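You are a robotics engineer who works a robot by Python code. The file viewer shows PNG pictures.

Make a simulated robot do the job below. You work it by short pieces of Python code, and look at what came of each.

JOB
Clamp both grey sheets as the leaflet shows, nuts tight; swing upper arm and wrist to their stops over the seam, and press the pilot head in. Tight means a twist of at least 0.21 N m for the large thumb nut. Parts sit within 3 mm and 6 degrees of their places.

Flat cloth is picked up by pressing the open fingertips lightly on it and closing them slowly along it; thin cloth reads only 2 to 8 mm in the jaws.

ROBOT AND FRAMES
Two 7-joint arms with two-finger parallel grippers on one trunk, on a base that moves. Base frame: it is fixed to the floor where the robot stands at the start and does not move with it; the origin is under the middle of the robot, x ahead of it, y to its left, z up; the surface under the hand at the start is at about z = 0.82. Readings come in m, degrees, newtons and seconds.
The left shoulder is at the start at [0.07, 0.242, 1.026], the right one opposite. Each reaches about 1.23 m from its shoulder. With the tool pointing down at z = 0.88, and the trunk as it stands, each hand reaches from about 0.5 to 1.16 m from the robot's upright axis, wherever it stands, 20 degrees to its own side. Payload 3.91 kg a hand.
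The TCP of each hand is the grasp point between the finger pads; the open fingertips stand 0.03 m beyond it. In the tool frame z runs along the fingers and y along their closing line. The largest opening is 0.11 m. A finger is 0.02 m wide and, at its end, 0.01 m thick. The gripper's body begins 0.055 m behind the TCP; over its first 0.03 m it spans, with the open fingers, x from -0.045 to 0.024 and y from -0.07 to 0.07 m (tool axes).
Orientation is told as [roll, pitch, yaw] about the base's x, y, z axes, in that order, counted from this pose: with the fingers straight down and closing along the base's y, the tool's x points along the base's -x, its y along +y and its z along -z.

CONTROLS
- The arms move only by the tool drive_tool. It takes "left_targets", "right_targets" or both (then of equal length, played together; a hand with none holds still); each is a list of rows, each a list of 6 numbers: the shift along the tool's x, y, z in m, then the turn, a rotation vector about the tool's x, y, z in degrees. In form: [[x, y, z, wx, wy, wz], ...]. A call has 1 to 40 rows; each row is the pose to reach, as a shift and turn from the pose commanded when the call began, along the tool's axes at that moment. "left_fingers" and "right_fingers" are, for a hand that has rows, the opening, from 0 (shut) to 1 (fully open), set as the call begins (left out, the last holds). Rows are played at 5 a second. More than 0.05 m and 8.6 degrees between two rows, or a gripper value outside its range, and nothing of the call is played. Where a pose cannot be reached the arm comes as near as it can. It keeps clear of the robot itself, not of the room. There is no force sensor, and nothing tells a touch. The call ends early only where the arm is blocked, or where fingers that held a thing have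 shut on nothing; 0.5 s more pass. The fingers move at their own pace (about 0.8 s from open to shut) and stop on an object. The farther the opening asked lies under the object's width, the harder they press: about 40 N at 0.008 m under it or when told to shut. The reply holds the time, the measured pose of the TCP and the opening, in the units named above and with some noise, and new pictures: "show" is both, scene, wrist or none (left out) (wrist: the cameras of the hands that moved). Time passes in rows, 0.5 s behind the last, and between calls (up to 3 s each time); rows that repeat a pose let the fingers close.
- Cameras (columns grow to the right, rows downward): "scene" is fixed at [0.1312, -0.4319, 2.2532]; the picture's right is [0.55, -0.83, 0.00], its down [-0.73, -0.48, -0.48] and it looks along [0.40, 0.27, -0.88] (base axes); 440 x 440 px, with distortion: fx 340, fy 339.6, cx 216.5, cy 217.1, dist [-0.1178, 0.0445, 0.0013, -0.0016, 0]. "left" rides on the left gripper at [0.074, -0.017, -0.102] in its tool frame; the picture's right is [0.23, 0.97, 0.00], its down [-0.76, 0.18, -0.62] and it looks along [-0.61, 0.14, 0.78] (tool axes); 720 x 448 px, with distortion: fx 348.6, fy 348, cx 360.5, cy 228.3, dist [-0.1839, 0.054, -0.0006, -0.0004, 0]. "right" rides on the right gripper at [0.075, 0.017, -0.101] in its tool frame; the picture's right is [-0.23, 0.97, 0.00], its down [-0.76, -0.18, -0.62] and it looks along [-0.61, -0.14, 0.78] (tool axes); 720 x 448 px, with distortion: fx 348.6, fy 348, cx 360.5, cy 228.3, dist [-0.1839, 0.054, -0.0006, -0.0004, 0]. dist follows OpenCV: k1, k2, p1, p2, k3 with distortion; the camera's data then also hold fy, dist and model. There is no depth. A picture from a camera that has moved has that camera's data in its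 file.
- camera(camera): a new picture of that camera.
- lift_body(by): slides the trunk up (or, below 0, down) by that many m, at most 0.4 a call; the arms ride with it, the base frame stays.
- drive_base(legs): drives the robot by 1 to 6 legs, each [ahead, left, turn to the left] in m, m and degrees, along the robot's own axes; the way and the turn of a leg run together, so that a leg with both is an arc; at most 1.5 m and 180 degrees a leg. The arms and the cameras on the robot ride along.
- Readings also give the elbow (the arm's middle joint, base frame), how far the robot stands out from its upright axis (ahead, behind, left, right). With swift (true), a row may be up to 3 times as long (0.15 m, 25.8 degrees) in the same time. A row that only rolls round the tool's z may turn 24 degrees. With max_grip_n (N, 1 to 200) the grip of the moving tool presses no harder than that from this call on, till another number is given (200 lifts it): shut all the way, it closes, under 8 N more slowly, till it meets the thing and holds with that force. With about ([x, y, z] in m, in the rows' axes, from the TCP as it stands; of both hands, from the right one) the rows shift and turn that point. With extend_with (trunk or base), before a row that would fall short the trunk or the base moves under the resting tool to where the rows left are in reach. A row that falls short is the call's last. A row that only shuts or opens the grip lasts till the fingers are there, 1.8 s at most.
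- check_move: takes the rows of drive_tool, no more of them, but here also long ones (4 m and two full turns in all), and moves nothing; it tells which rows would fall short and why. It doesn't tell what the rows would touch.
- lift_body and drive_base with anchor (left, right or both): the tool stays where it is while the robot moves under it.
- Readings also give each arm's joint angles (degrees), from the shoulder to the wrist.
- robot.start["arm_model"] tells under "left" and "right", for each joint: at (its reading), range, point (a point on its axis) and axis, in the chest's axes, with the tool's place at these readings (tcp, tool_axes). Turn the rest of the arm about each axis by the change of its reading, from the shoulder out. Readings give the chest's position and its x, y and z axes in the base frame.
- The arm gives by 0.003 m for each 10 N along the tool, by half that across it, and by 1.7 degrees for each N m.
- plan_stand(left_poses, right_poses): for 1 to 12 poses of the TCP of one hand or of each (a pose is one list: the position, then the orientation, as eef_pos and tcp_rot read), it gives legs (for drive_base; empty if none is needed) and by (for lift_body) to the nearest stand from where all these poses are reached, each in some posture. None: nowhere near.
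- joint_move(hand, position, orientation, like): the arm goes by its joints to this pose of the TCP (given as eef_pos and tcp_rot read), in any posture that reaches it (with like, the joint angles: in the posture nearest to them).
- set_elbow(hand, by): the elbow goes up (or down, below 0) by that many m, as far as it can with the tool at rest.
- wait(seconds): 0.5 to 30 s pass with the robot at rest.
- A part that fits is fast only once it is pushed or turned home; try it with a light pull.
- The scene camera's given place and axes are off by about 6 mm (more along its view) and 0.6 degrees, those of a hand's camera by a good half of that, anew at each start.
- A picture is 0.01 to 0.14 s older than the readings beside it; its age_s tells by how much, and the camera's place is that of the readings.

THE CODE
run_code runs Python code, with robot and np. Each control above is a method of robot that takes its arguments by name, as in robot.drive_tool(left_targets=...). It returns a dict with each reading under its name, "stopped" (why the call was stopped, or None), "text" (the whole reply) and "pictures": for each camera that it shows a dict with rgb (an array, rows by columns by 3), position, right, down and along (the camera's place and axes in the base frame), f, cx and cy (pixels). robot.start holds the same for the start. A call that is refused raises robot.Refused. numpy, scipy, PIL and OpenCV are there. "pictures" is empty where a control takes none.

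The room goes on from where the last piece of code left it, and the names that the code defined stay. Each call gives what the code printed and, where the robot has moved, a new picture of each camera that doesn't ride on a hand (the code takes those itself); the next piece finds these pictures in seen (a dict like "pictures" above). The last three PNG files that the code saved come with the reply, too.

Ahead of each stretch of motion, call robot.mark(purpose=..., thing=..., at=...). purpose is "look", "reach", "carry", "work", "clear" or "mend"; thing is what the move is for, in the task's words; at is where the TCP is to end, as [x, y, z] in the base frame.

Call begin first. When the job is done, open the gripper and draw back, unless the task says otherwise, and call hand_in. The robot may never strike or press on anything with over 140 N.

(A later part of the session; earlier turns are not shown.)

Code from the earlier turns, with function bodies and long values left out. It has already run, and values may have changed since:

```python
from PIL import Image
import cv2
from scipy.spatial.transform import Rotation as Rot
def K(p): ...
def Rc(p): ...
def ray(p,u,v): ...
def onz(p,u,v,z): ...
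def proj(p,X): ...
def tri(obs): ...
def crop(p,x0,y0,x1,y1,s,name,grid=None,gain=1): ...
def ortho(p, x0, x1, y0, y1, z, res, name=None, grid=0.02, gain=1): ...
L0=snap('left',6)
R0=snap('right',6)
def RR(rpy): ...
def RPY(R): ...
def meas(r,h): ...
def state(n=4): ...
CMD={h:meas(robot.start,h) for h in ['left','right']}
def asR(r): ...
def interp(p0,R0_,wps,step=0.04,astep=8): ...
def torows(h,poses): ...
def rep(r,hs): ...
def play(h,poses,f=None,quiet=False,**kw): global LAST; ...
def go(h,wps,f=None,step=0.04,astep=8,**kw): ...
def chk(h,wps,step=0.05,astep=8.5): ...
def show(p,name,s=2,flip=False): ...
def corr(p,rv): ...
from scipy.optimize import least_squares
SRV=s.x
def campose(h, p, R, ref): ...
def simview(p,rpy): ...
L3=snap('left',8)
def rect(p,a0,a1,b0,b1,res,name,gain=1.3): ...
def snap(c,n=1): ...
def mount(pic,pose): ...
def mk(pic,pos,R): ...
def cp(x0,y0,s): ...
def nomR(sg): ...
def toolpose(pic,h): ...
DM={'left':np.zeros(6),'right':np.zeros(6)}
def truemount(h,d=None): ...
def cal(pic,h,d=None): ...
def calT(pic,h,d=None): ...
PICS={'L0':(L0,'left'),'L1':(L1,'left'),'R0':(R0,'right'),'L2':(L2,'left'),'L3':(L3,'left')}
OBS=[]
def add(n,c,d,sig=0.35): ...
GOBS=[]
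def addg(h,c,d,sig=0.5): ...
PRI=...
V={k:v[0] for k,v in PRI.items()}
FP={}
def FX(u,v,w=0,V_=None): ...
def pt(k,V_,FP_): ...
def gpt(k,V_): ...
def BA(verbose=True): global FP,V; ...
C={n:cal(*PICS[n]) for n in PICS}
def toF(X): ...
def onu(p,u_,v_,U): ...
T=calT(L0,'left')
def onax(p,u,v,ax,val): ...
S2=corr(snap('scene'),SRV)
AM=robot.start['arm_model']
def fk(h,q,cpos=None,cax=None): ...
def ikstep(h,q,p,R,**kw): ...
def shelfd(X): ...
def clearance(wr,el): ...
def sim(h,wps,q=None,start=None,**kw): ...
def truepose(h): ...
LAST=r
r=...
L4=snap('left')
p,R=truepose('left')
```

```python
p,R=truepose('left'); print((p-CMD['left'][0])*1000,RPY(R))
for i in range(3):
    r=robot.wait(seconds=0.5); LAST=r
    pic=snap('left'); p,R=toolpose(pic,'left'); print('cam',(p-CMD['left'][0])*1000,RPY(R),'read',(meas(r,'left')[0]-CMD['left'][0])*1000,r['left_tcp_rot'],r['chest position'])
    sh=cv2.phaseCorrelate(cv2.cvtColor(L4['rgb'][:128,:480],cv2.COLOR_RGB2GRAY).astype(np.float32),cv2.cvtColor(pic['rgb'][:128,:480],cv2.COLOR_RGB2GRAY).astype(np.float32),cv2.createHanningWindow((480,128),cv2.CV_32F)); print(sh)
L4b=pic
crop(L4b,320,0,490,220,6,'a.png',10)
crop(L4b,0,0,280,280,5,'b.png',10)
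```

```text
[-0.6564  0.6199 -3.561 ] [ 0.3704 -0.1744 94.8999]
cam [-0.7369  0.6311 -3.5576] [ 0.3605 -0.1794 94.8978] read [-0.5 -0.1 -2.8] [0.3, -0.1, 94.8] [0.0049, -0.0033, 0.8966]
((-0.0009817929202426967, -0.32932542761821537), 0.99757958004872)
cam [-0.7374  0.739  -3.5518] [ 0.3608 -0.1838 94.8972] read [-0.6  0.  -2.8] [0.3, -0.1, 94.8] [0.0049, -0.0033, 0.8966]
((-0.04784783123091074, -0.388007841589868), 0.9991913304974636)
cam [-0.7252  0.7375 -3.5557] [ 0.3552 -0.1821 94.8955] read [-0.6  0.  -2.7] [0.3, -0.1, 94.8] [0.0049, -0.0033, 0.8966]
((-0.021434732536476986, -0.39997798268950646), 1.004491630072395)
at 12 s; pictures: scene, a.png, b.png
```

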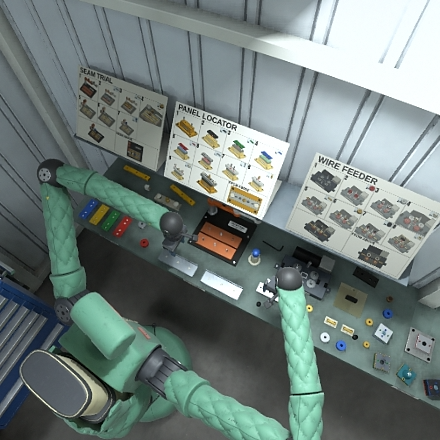

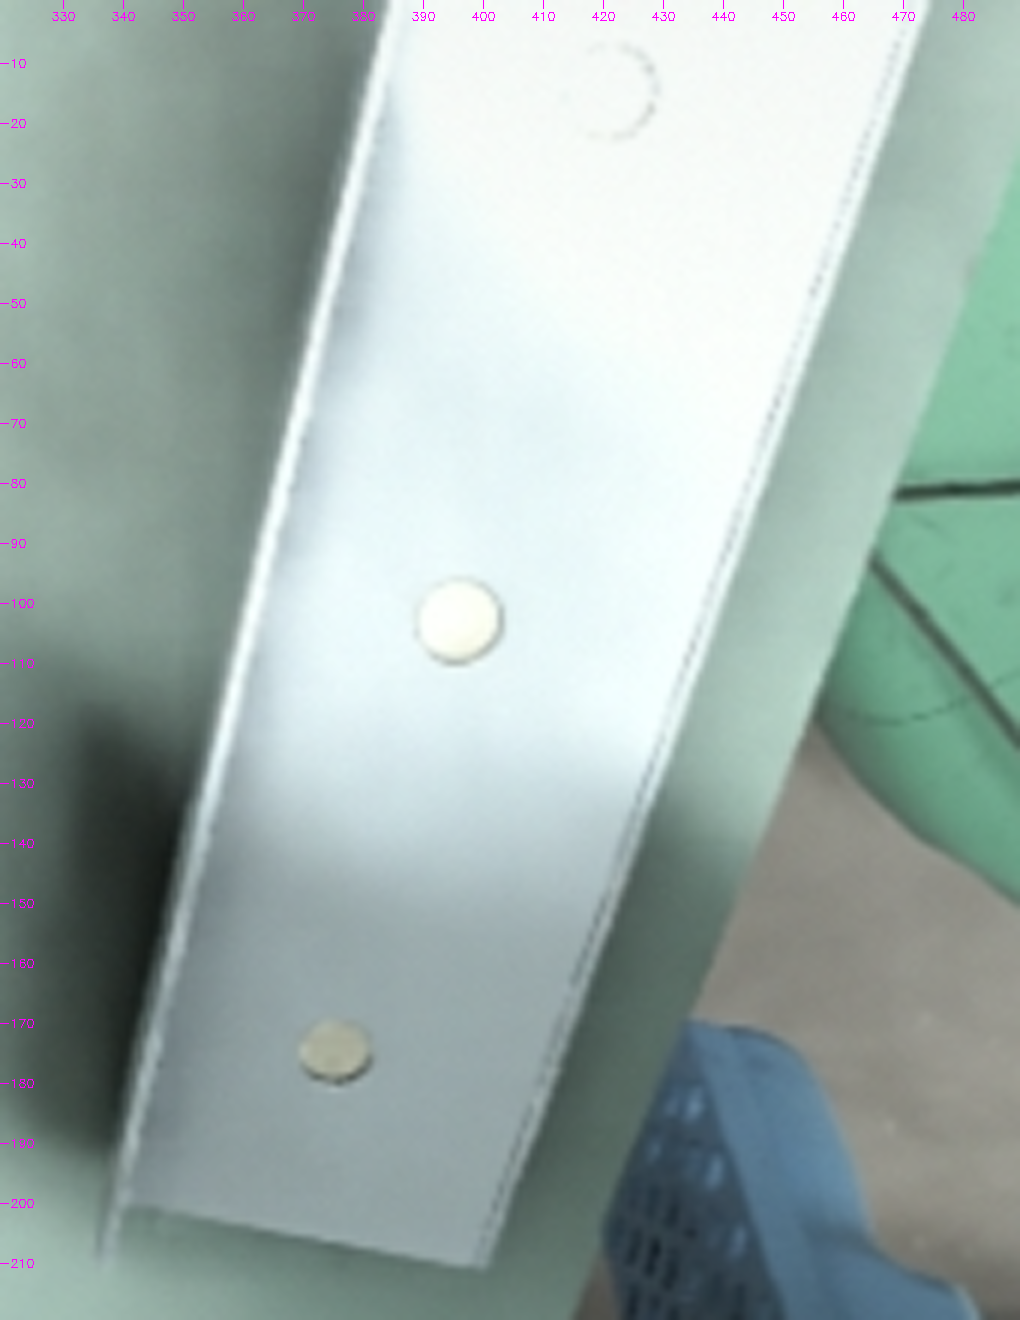

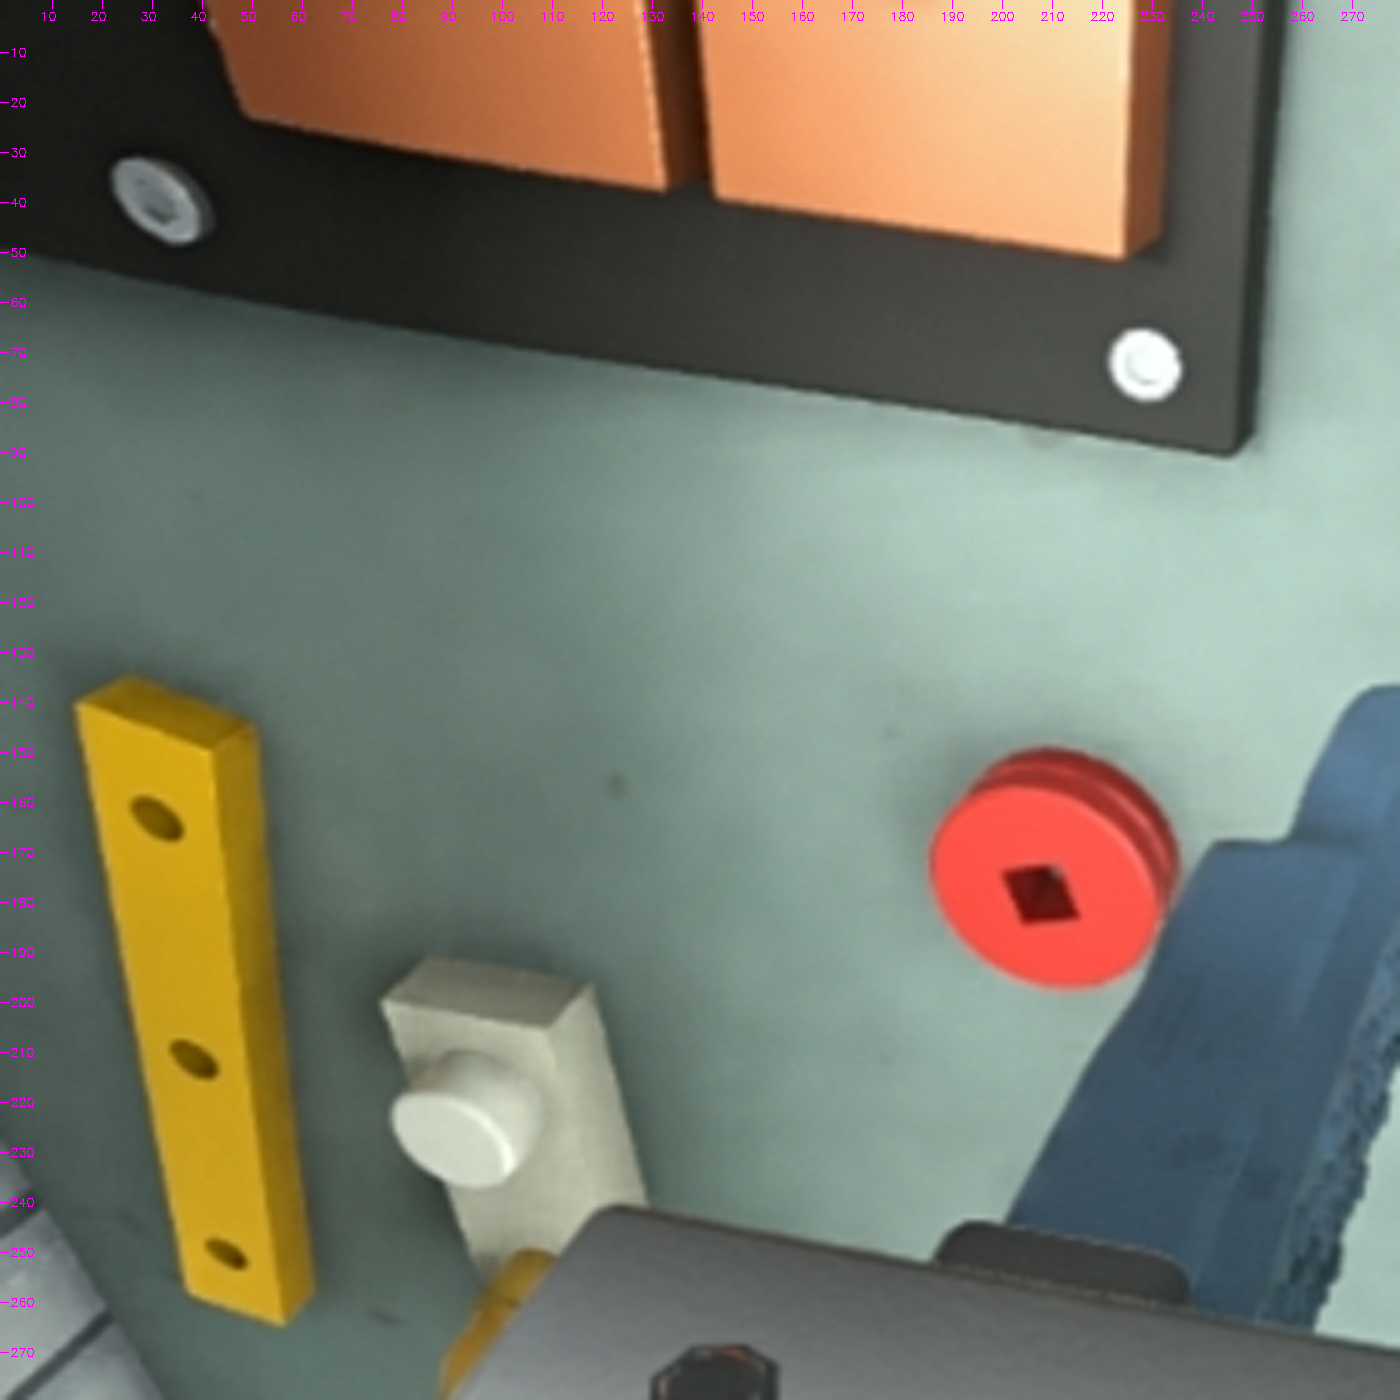

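```python
PICS['L4']=(L4b,'left')
add('L4',cp(0,0,5),{('c',2,1):(247,118),('c',1,1):(667,192),('c',-1,1):(715,199),('c',-2,1):(1125,260),'scrBL':(157,200),'spot':(616,784),'b1a':(156,818),'b1b':(194,1059),'b1c':(226,1253),'scrFL':(1145,366)})
add('L0',cp(115,65,6),{'scrFL':(1289,245)})
BA()
for k in ['b1a','b1b','b1c','spot']: print(k,FP[k])
c=cal(L4b,'left'); f=cp(320,0,6)
for z in [0.822,0.826,0.83,0.834]:
    P_=[onz(c,*f(*xy),z) for xy in [(610,91),(459,621),(335,1053),(487,1271),(128,1203),(930,0)]]
    print(z,np.linalg.norm(P_[0]-P_[1]),np.linalg.norm(P_[1]-P_[2]),[toF(p)[:2].round(1) for p in P_])
C0=cal(L0,'left')
print(tri([(c,*f(102,1265)),(C0,428.5,32)]),tri([(c,*f(335,1053)),(C0,402,-1)]))
crop(L0,230,0,450,50,6,'a.png',10)
crop(R0,480,0,600,40,10,'b.png',10)
```

```text
rms 0.8033515451751633
L [-0.43  0.76 -4.21  0.28 -0.09  0.18] [0.54 0.24 0.75 0.06 0.1  0.07]
R [-6.11  1.62 -2.94  0.05  0.07 -0.39] [0.5  0.28 0.76 0.07 0.1  0.07]
fx=664.53(0.35) fy=-71.31(0.28) fz=847.89(1.26) fyaw=5.33(0.08) cu1=3.25(0.12) cu2=57.96(0.18) cv=95.31(0.17) pu=30.15(0.13) pv=59.98(0.13) ph=18.86(0.31) sh=20.10(0.41) fa=9.52(0.11) ftz=27.62(0.74) fty=55.55(0.28) fx0=-0.05(0.19) s0x=22.88(0.48) s0y=45.39(0.47) s0z=-66.11(0.76) s1y=24.85(0.28) s1z=-66.22(0.77) s1x=22.96(0.50)
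  big L1 ('c', 1, -1) [-1.   0.1]
b1a [0.7731 0.16   0.8316]
b1b [0.7832 0.2196 0.8312]
b1c [0.7931 0.2787 0.831 ]
spot [0.6898 0.1367 0.8195]
0.822 0.06350978932309627 0.06363888817315431 [array([-177.5,   51.4]), array([-177.3,  114.9]), array([-177.1,  178.5]), array([-208.6,  210.2]), array([-153.5,  209.7]), array([-208.9,   33. ])]
0.826 0.06251360750132555 0.06264068137336033 [array([-176.8,   51.2]), array([-176.6,  113.7]), array([-176.4,  176.3]), array([-207.4,  207.5]), array([-153.1,  207. ]), array([-207.7,   33. ])]
0.83 0.0615174256795548 0.06164247457356637 [array([-176.1,   50.9]), array([-175.9,  112.5]), array([-175.7,  174.1]), array([-206.2,  204.8]), array([-152.8,  204.3]), array([-206.5,   33.1])]
0.834 0.060521243857784054 0.060644267773772416 [array([-175.4,   50.7]), array([-175.3,  111.2]), array([-175. ,  171.9]), array([-205. ,  202.1]), array([-152.5,  201.6]), array([-205.3,   33.2])]
(array([0.4968, 0.1142, 0.8514]), [np.float64(0.00022142109096749191), np.float64(0.00022142109096745307)]) (array([0.4748, 0.0831, 0.8351]), [np.float64(0.0002449139787606938), np.float64(0.0002449139787608004)])
at 12 s; pictures: a.png, b.png
```

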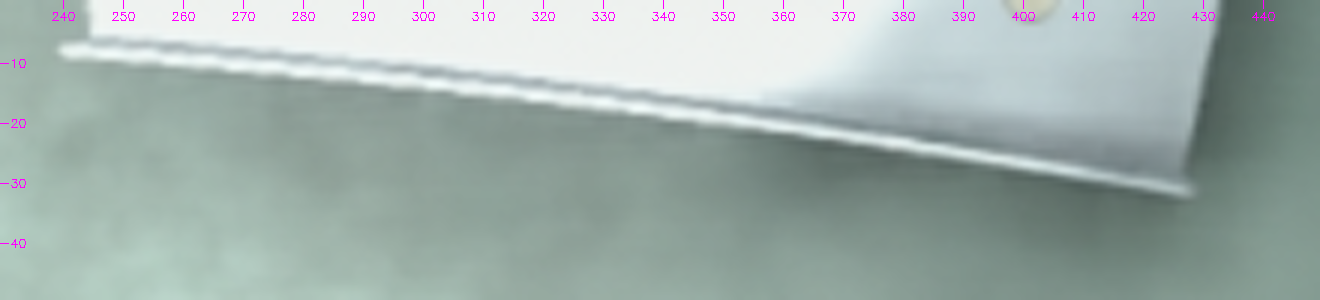

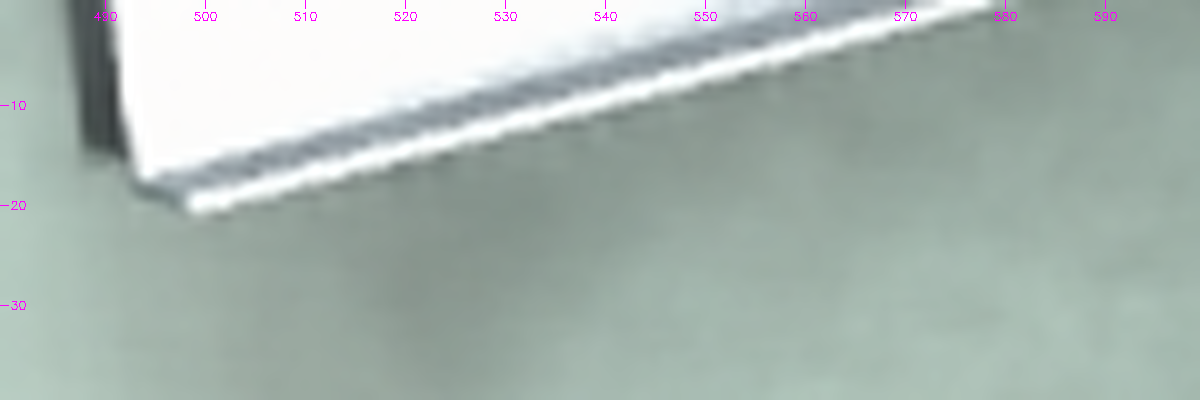

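```python
PRI['ftz']=(29,1.5); BA()
def sync(h):
    p,R=truepose(h); print('sync',h,((p-CMD[h][0])*1000).round(2),Rot.from_matrix(R@CMD[h][1].T).as_rotvec(degrees=True).round(2)); CMD[h]=(p,R)
def err(h):
    p,R=truepose(h); print('err',h,((p-CMD[h][0])*1000).round(2),Rot.from_matrix(R@CMD[h][1].T).as_rotvec(degrees=True).round(2),'F',toF(p).round(1),'z',round(p[2],4)); return p,R
def FZ(u,v,z):
    p=FX(u,v);p[2]=z;return p
c=cal(L4b,'left')
H=[onz(c,*f(*xy),0.8365) for xy in [(610,91),(459,621),(335,1053)]]; print(H,np.linalg.norm(H[0]-H[2]))
lip=[onz(c,*f(*xy),0.8515) for xy in [(397,0),(258,600),(150,1050)]]; print([toF(p) for p in H+lip])
G1=FZ(toF(lip[1])[0],toF(H[1])[1],0.8695); print(G1)
robot.mark(purpose='reach',thing='grey sheet',at=G1.tolist())
r=robot.set_elbow(hand='left',by=-0.15); LAST=r; rep(r,['left']); sync('left')
r=go('left',[(G1+[0,0,0.025],[0,0,95.1])],f=0.02,step=0.03); err('left')
L5=snap('left'); show(L5,'a.png')
```

```text
rms 0.7253977427976276
L [-0.47  0.73 -5.4   0.28 -0.1   0.12] [0.52 0.24 0.74 0.06 0.09 0.07]
R [-6.09  1.5  -4.15  0.03  0.04 -0.43] [0.48 0.27 0.75 0.07 0.1  0.07]
fx=664.50(0.34) fy=-71.14(0.27) fz=849.30(1.25) fyaw=5.38(0.07) cu1=3.25(0.12) cu2=57.89(0.18) cv=95.29(0.17) pu=30.09(0.13) pv=59.97(0.13) ph=18.89(0.31) sh=20.11(0.41) fa=9.49(0.10) ftz=25.94(0.74) fty=55.38(0.26) fx0=0.09(0.19) s0x=22.98(0.47) s0y=45.27(0.46) s0z=-67.43(0.77) s1y=24.77(0.28) s1z=-67.55(0.77) s1x=23.07(0.49)
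  big L1 ('c', 1, -1) [-0.93  0.17]
[array([ 0.4855, -0.0371,  0.8365]), array([0.4799, 0.0228, 0.8365]), array([0.4745, 0.0829, 0.8365])] 0.12052803654427087
[array([-175.0678,   50.6899,  -12.8004]), array([-174.9418,  110.8897,  -12.8004]), array([-174.7152,  171.2174,  -12.8004]), array([-150.0729,   46.6937,    2.1996]), array([-150.2527,  108.9084,    2.1996]), array([-149.5849,  167.4253,    2.1996])]
[0.5045 0.0252 0.8695]
left t 14.2 pos [0.5051 0.0244 0.9724] rot [0.3, -0.2, 94.8] w 0.0597 err mm [-0.9 -0.6 -2.6] deg [ 0.2  0.3 -0.2] 
   q [114.3, 34.9, -81.4, 124.6, -60.8, 96.4, 7.8] elbow [0.4895, 0.5195, 1.0921] chest [0.0061, -0.0019, 0.8957]
sync left [-0.98  0.49 -2.9 ] [ 0.14  0.31 -0.06]
left t 15.3 pos [0.5045 0.0239 0.8929] rot [-0.3, -0.3, 94.9] w 0.0204 err mm [-0.  -1.3 -1.6] deg [ 0.3 -0.3 -0.2] 
   q [109.1, 35.3, -84.7, 129.2, -68.2, 92.7, 9.9] elbow [0.5092, 0.5239, 1.0505] chest [0.0065, -0.0017, 0.8957]
err left [-2.16 -0.46 -0.86] [ 0.21 -0.3  -0.12] F [-152.4  110.6   44.3] z 0.8936
at 15 s; pictures: scene, a.png
```

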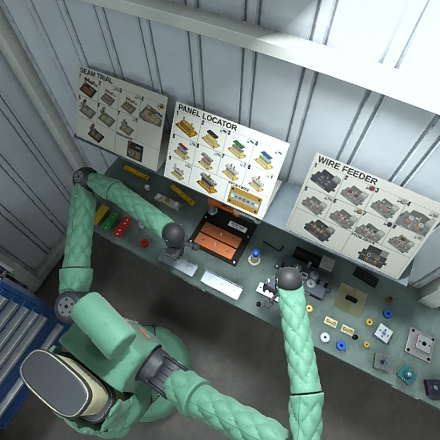

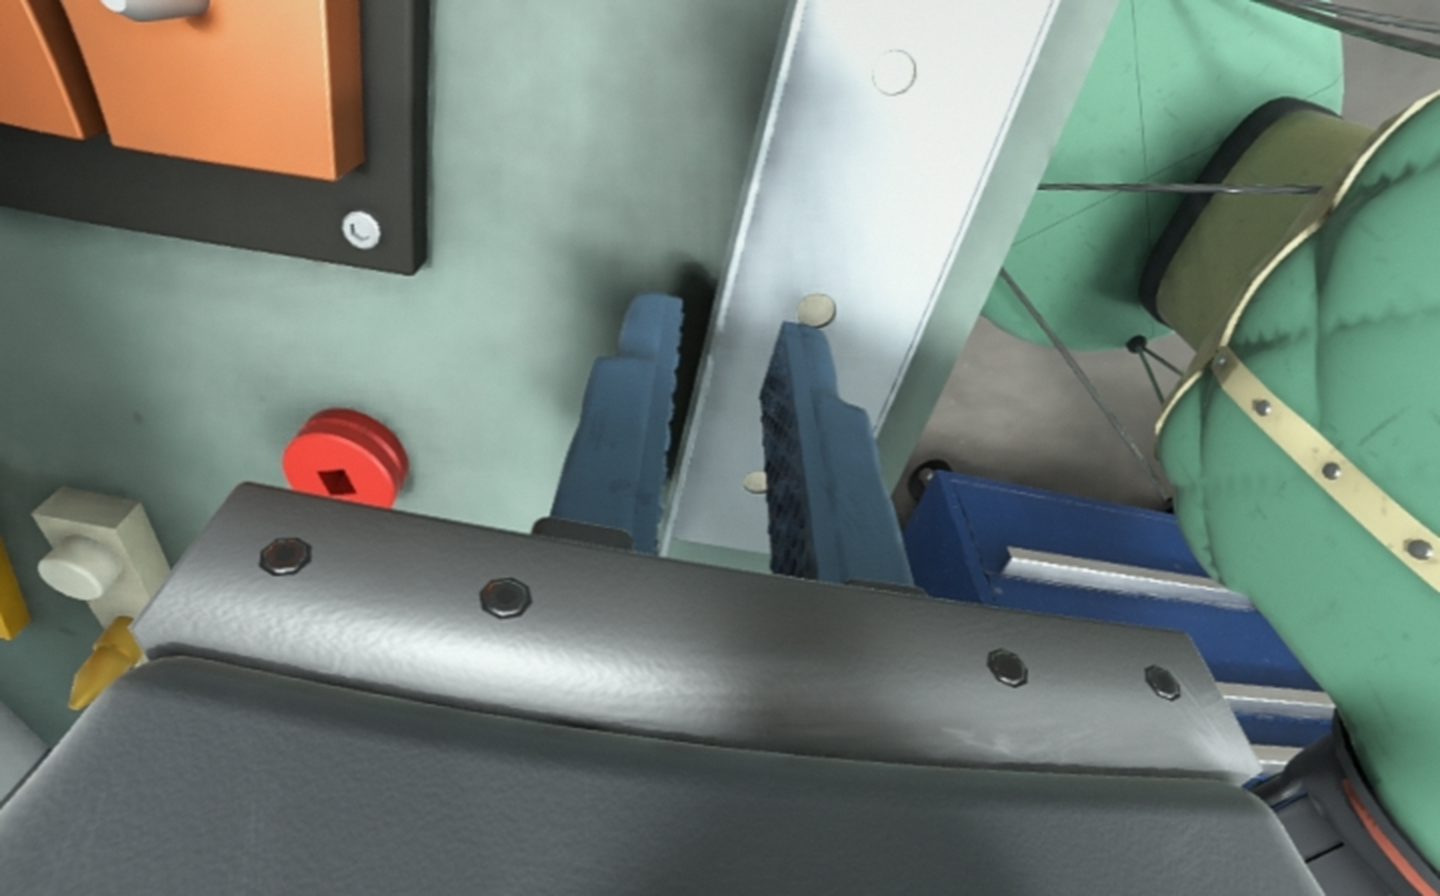

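```python
L5=snap('left'); PICS['L5']=(L5,'left'); err('left')
crop(L5,290,0,550,290,5,'a.png',10)
crop(L5,0,0,240,240,5,'b.png',10)
```

```text
err left [-2.16 -0.46 -0.86] [ 0.21 -0.3  -0.12] F [-152.4  110.6   44.3] z 0.8936
at 15 s; pictures: a.png, b.png
```

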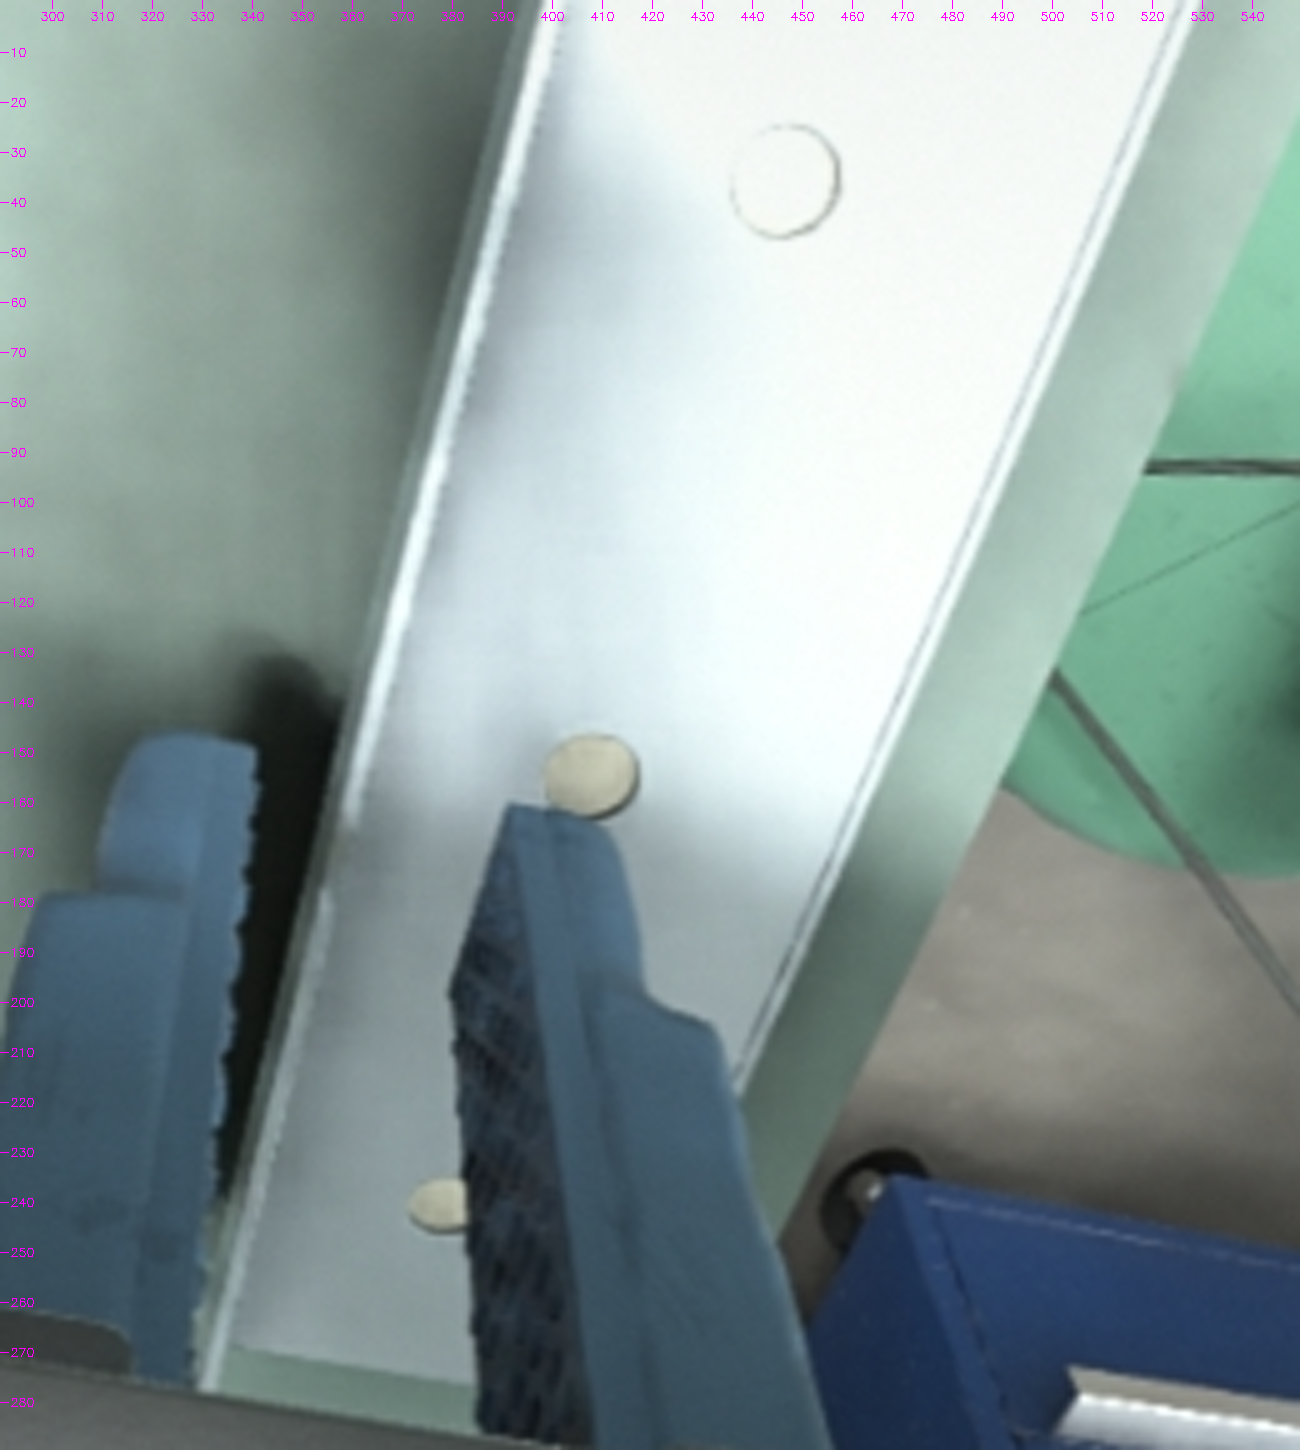

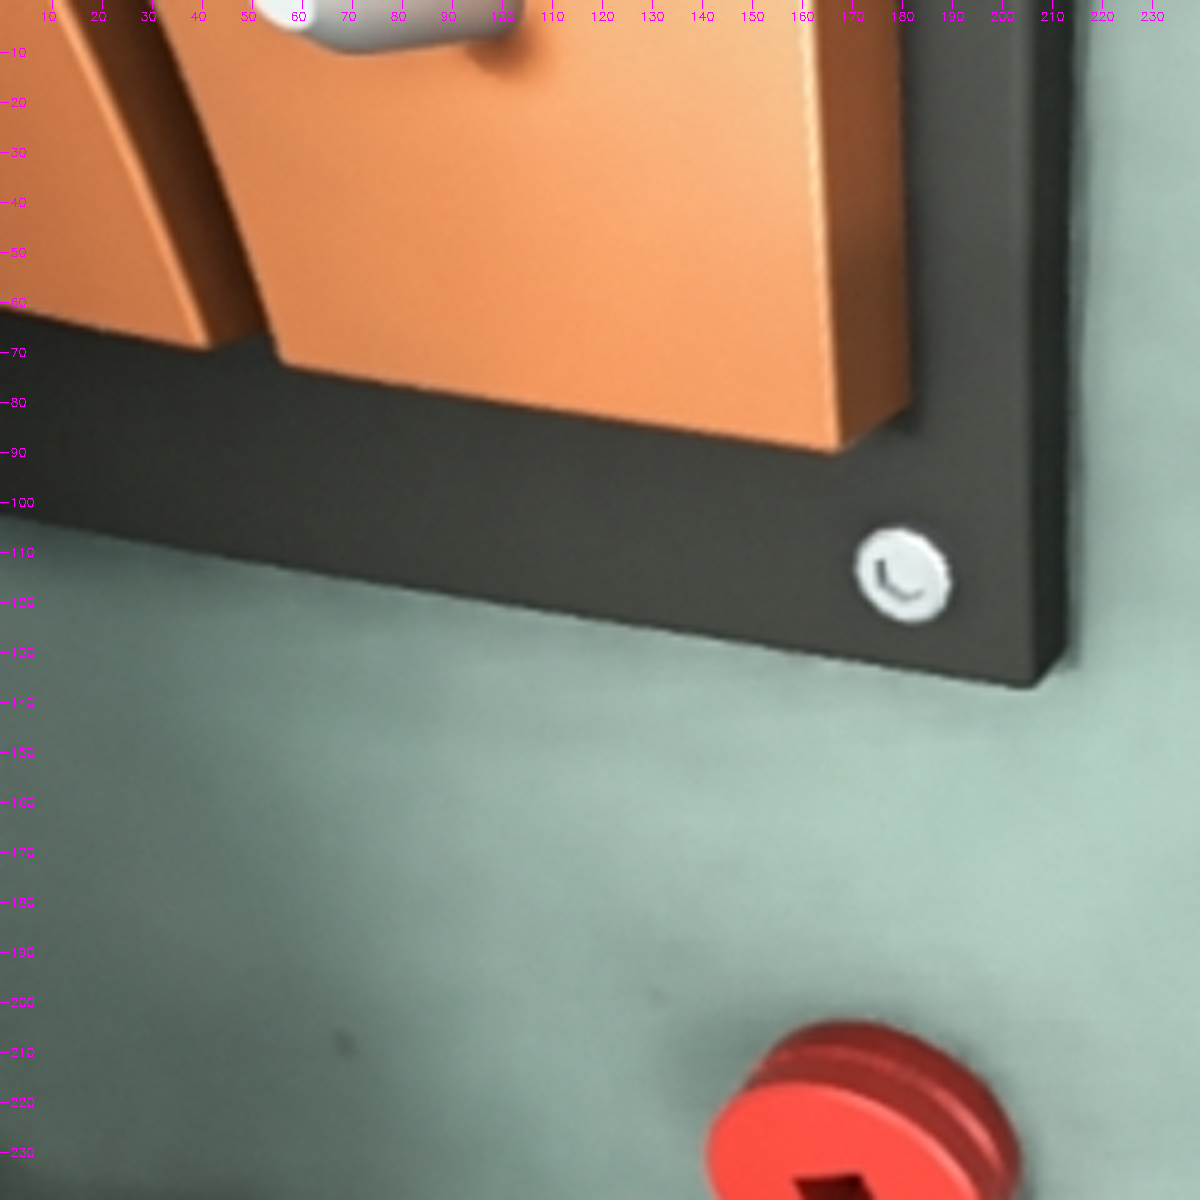

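```python
add('L5',cp(0,0,5),{('c',1,1):(211,350),('c',-1,1):(281,363),('c',-2,1):(838,453),'spot':(344,1043),'scrFL':(903,575)})
add('L5',cp(290,0,5),{'s1a':(786,181),'s1b':(592,777),'s1c':(444,1206)})
add('L4',cp(320,0,6),{'s1a':(610,91),'s1b':(459,621),'s1c':(335,1053)})
PRI['ftz']=(29.7,0.3)
PN={}
def fproj(p,X):
    c=(np.atleast_2d(X)-p['position'])@Rc(p)
    a=c[:,0]/c[:,2];b=c[:,1]/c[:,2];r2=a*a+b*b;k1,k2,p1,p2,k3=p['dist'];f=1+k1*r2+k2*r2*r2
    return np.stack([(a*f+2*p1*a*b+p2*(r2+2*a*a))*p['f']+p['cx'],(b*f+p1*(r2+2*b*b)+2*p2*a*b)*p['fy']+p['cy']],1)
proj=fproj
def caln(n,d=None,e=None):
    pic,h=PICS[n]; e=PN.get(n,np.zeros(6)) if e is None else e
    p,R=toolpose(pic,h); p=p+e[:3]/1000; R=Rot.from_rotvec(e[3:],degrees=True).as_matrix()@R
    t,M=truemount(h,d); return mk(pic,p+R@t,R@M)
DIST=[('s1a','s1b',60),('s1b','s1c',60),('b1a','b1b',60),('b1b','b1c',60),('b2b','b2c',60)]
def BA(verbose=True):
    global V,FP
    names=sorted({o[1] for o in OBS if isinstance(o[1],str) and sum(q[1]==o[1] for q in OBS)>1})
    for n in names:
        if n not in FP: FP[n]=tri([(caln(o[0]),*o[2]) for o in OBS if o[1]==n])[0]
    ks=list(PRI); obs=[o for o in OBS if not isinstance(o[1],str) or o[1] in names]
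    pn=sorted({o[0] for o in obs}); a=12+len(ks); b=a+3*len(names)
    x0=np.concatenate([DM['left'],DM['right'],[V.get(k,PRI[k][0]) for k in ks]]+[FP[n]*1000 for n in names]+[PN.get(n,np.zeros(6)) for n in pn])
    def un(x): return {'left':x[:6],'right':x[6:12]},dict(zip(ks,x[12:])),{n:x[a+3*i:a+3+3*i]/1000 for i,n in enumerate(names)},{n:x[b+6*i:b+6+6*i] for i,n in enumerate(pn)}
    def f(x):
        D,V_,F_,E=un(x); C={n:caln(n,D[PICS[n][1]],E[n]) for n in pn}; CT={h:calT(L0,h,D[h]) for h in D}
        r=[(proj(C[n],pt(k,V_,F_))[0]-uv)/s for n,k,uv,s in obs]
        r+=[(proj(CT[h],gpt(k,V_))[0]-uv)/s for h,k,uv,s in GOBS]
        r+=[D[h]/np.array([3,3,3,.35,.35,.35]) for h in D]+[E[n]/np.array([.8,.8,.8,.1,.1,.1]) for n in pn]
        r+=[np.array([(V_[k]-PRI[k][0])/PRI[k][1] for k in ks]),np.array([(np.linalg.norm(F_[i]-F_[j])*1000-d)/0.1 for i,j,d in DIST if i in F_ and j in F_])]
        return np.concatenate(r)
    s=least_squares(f,x0,loss='soft_l1',f_scale=2,max_nfev=15)
    D,V,F_,E=un(s.x); DM.update(D); FP.update(F_); PN.update(E)
    sd=np.sqrt(np.diag(np.linalg.pinv(s.jac.T@s.jac)))
    if verbose:
        print('rms',np.sqrt(np.mean(s.fun**2)))
        print('L',DM['left'].round(2),sd[:6].round(2)); print('R',DM['right'].round(2),sd[6:12].round(2))
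        print(' '.join('%s=%.2f(%.2f)'%(k,V[k],sd[12+i]) for i,k in enumerate(ks[:15])))
        for n in pn: print(' ',n,PN[n].round(2))
        for i,o in enumerate(obs+GOBS):
            e=s.fun[2*i:2*i+2]
            if np.abs(e).max()>2.5: print('  big',o[0],o[1],(e*o[3]).round(2))
BA()
for k in ['s1a','s1b','s1c','spot','b1b']: print(k,FP[k])
T=calT(L5,'left'); f5=cp(290,0,5)
for z in [0.056,0.058,0.06]:
    H=[onax(T,*f5(*xy),2,z)*1000 for xy in [(786,181),(592,777),(444,1206)]]; print(H,[onax(T,*f5(*xy),2,z-0.015)*1000 for xy in [(548,0),(432,490),(208,1380)]])
```

```text
rms 0.7248158315372005
L [ 0.61  0.5  -4.3   0.29 -0.2   0.13] [0.77 0.35 1.01 0.08 0.14 0.09]
R [-5.14  1.82 -3.06  0.02 -0.02 -0.37] [0.71 0.39 1.02 0.1  0.15 0.1 ]
fx=664.26(0.80) fy=-71.17(0.56) fz=849.01(1.42) fyaw=5.33(0.10) cu1=3.24(0.08) cu2=57.84(0.23) cv=95.13(0.22) pu=30.03(0.14) pv=59.95(0.15) ph=18.86(0.31) sh=20.08(0.41) fa=9.63(0.12) ftz=29.00(0.56) fty=56.22(0.42) fx0=-0.12(0.21)
  L0 [ 0.31  0.07  0.01  0.06 -0.06 -0.01]
  L1 [-0.24  0.45  0.66 -0.01  0.01 -0.03]
  L4 [-0.37  0.07  0.24 -0.   -0.04  0.17]
  L5 [ 0.95  0.61  0.31 -0.04  0.08 -0.22]
  R0 [ 0.16  0.19  0.28 -0.03 -0.05  0.05]
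s1a [ 0.4904 -0.0387  0.8605]
s1b [0.4818 0.0189 0.8462]
s1c [0.4759 0.0785 0.8424]
spot [0.6891 0.1366 0.8212]
b1b [0.782  0.2195 0.8328]
[array([60.8969, 23.8885, 56.    ]), array([ 1.0672, 24.3371, 56.    ]), array([-58.6185,  24.2173,  56.    ])] [array([70.1816, -1.579 , 41.    ]), array([30.8191, -0.6791, 41.    ]), array([-79.9278,  -0.3714,  41.    ])]
[array([60.7251, 24.3883, 58.    ]), array([ 0.1568, 24.8424, 58.    ]), array([-60.2658,  24.7212,  58.    ])] [array([70.1186, -1.3746, 43.    ]), array([30.2205, -0.4626, 43.    ]), array([-82.0332,  -0.1506,  43.    ])]
[array([60.5532, 24.8882, 60.    ]), array([-0.7537, 25.3478, 60.    ]), array([-61.9131,  25.2251,  60.    ])] [array([70.0556, -1.1703, 45.    ]), array([29.622, -0.246, 45.   ]), array([-84.1385,   0.0701,  45.    ])]
at 15 s; pictures: none, as the robot has not moved
```

```python
for k in ['s1a','s1b','s1c']:
    o=[o for o in OBS if o[1]==k][0]; FP[k]=onz(caln(o[0]),*o[2],0.837)
def over(p,pts,x0,y0,x1,y1,s,name,gain=1,col=(255,0,0),rad=1):
    im=cv2.resize(p['rgb'][y0:y1,x0:x1],None,fx=s,fy=s,interpolation=cv2.INTER_CUBIC)
    im=np.clip(im.astype(float)*gain,0,255).astype(np.uint8)
    if not isinstance(pts,list): pts=[pts]
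    for P_,col in zip(pts,[(255,0,0),(0,200,0),(0,0,255),(255,0,255)]*5):
        for u,v in proj(p,P_): cv2.circle(im,(int(round((u-x0+.5)*s-.5)),int(round((v-y0+.5)*s-.5))),rad,col,-1)
    Image.fromarray(im).save(name)
def circ(c,r,n=(0,0,1),N=40):
    n=np.array(n,float);n/=np.linalg.norm(n);a=np.cross(n,[1,0.01,0]);a/=np.linalg.norm(a);b=np.cross(n,a);t=np.linspace(0,2*np.pi,N,endpoint=False)
    return np.array(c)+r*(np.outer(np.cos(t),a)+np.outer(np.sin(t),b))
p,R=toolpose(L3,'left'); w=p-R[:,2]*0.19
over(S2,circ(w,0.043,w-S2['position']),0,85,130,165,9,'b.png',1.4)
def rel(h,d,rv=(0,0,0)):
    p,R=CMD[h]; return (p+R@np.array(d),R@Rot.from_rotvec(rv,degrees=True).as_matrix())
r=go('left',[rel('left',[0,-0.0007,0.0235],[0,0,-0.35])],step=0.013); err('left')
r=go('left',[CMD['left']],f=0); err('left')
L6=snap('left')
robot.mark(purpose='carry',thing='grey sheet',at=FX(54.7,0,35).tolist())
r=go('left',[(CMD['left'][0]+[0,0,0.02],None,0.01),(CMD['left'][0]+[0.03,-0.04,0.046],None,0.02),(FX(-75,30,66),None,0.025)]); err('left')
L7=snap('left'); show(L7,'a.png')
```

```text
left t 16.1 pos [0.5052 0.0243 0.871 ] rot [-0.2, -0.2, 95.4] w 0.0204 err mm [-0.  -0.9 -0. ] deg [ 0.2 -0.2 -0.1] 
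   q [107.5, 35.5, -85.9, 130.1, -70.4, 91.8, 10.7] elbow [0.5084, 0.5271, 1.0387] chest [0.0064, -0.0018, 0.8957]
err left [ 0.29  0.86 -0.37] [ 0.3  -0.12 -0.05] F [-149.   111.6   21.6] z 0.8706
left t 16.6 pos [0.5056 0.0243 0.8708] rot [-0.2, -0.3, 95.4] w 0.0018 err mm [ 0.4 -0.9 -0.2] deg [ 0.3 -0.2 -0.1] 
   q [107.5, 35.4, -85.9, 130.0, -70.4, 91.8, 10.7] elbow [0.5079, 0.5247, 1.0383] chest [0.0064, -0.0018, 0.8957]
err left [ 0.74  0.85 -0.6 ] [ 0.35 -0.08 -0.06] F [-148.6  111.5   21.4] z 0.8704
left t 18.8 pos [ 0.5865 -0.0483  0.9157] rot [-0.2, -0.3, 95.4] w 0.0018 err mm [-0.3 -0.   0.7] deg [ 0.3 -0.2 -0.1] 
   q [109.1, 26.5, -85.9, 114.9, -69.8, 94.1, 5.1] elbow [0.5441, 0.4523, 1.062] chest [0.006, -0.0013, 0.8955]
err left [-0.82  0.4   0.68] [ 0.44 -0.16 -0.05] F [-75.8  30.5  66.7] z 0.9157
at 19 s; pictures: scene, b.png, a.png
```

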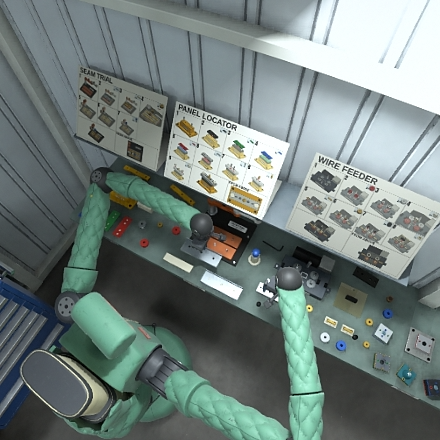

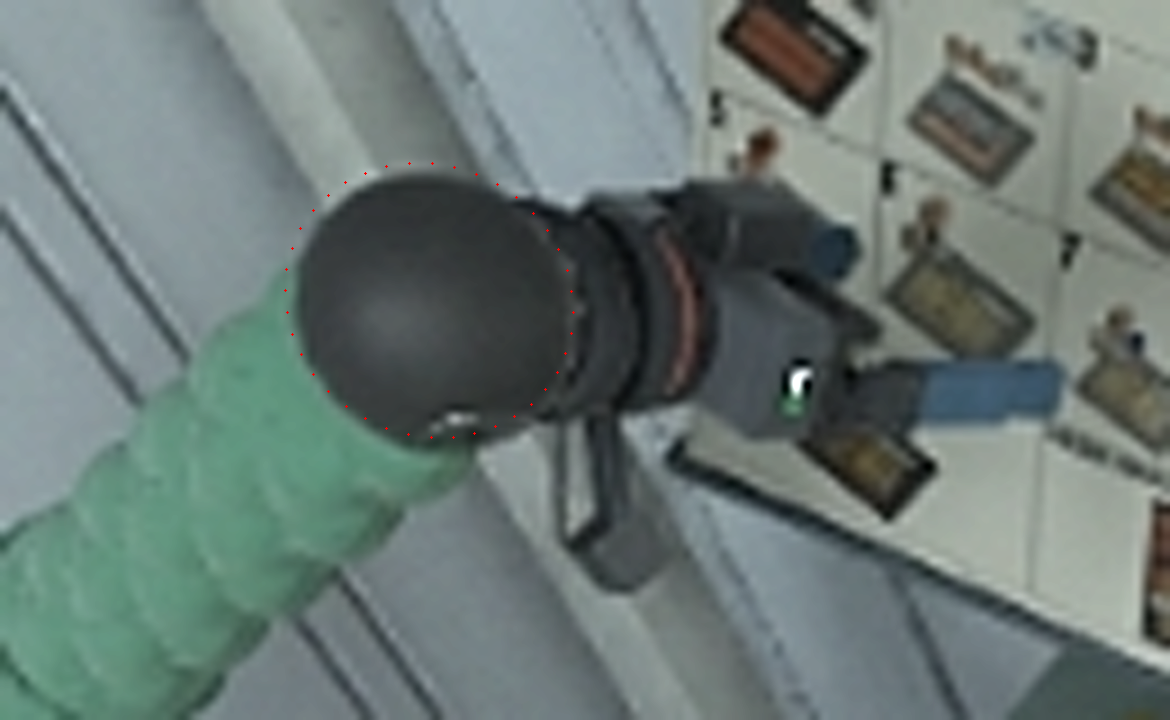

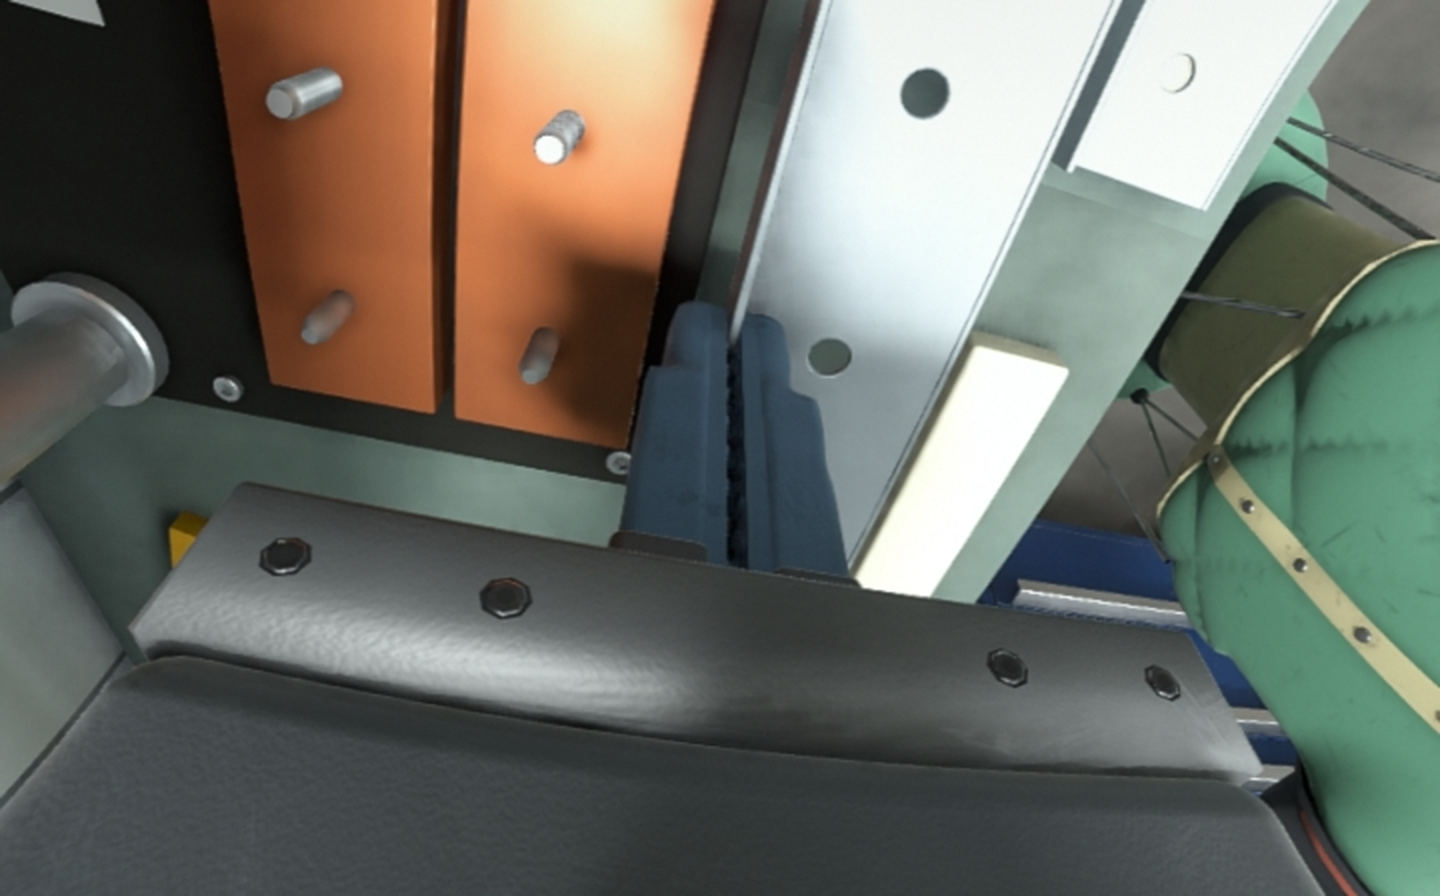

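```python
L7=snap('left'); PICS['L7']=(L7,'left'); err('left')
crop(L7,95,15,330,245,6,'a.png',10)
a=np.hstack([L6['rgb'][0:300,340:570],L7['rgb'][0:300,340:570]])
Image.fromarray(cv2.resize(a,None,fx=3,fy=3,interpolation=cv2.INTER_CUBIC)).save('b.png')
from scipy.ndimage import map_coordinates
def edgefit(p,c0,r0,n=48,rr=(0.6,1.4),ang=None):
    g=p['rgb'].astype(float); c=np.array(c0,float)
    for it in range(3):
        pts=[]
        for t in (np.linspace(0,2*np.pi,n,endpoint=False) if ang is None else np.radians(np.linspace(*ang,n))):
            rs=np.arange(r0*rr[0],r0*rr[1],0.1);d=np.array([np.cos(t),np.sin(t)])
            v=np.stack([map_coordinates(g[...,k],[c[1]+rs*d[1],c[0]+rs*d[0]],order=1) for k in range(3)],1)
            gr=np.linalg.norm(v[14:]-v[:-14],axis=1); i=gr.argmax(); pts.append(c+d*rs[i+7])
        pts=np.array(pts,np.float32)
        if ang is not None: return pts
        e=cv2.fitEllipse(pts); c=np.array(e[0])
    return e
for p in [L6,L7]: print(edgefit(p,(462.5,46),12),edgefit(p,(414.5,178),10))
```

```text
err left [-0.82  0.4   0.68] [ 0.44 -0.16 -0.05] F [-75.8  30.5  66.7] z 0.9157
((462.12982177734375, 46.292991638183594), (22.979808807373047, 26.399490356445312), 38.51751708984375) ((414.509033203125, 177.97276306152344), (18.14653778076172, 22.767595291137695), 69.00591278076172)
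((462.0373229980469, 46.301082611083984), (23.629972457885742, 25.550125122070312), 36.19652557373047) ((414.4920959472656, 177.90383911132812), (18.405324935913086, 21.611183166503906), 81.7237319946289)
at 19 s; pictures: a.png, b.png
```

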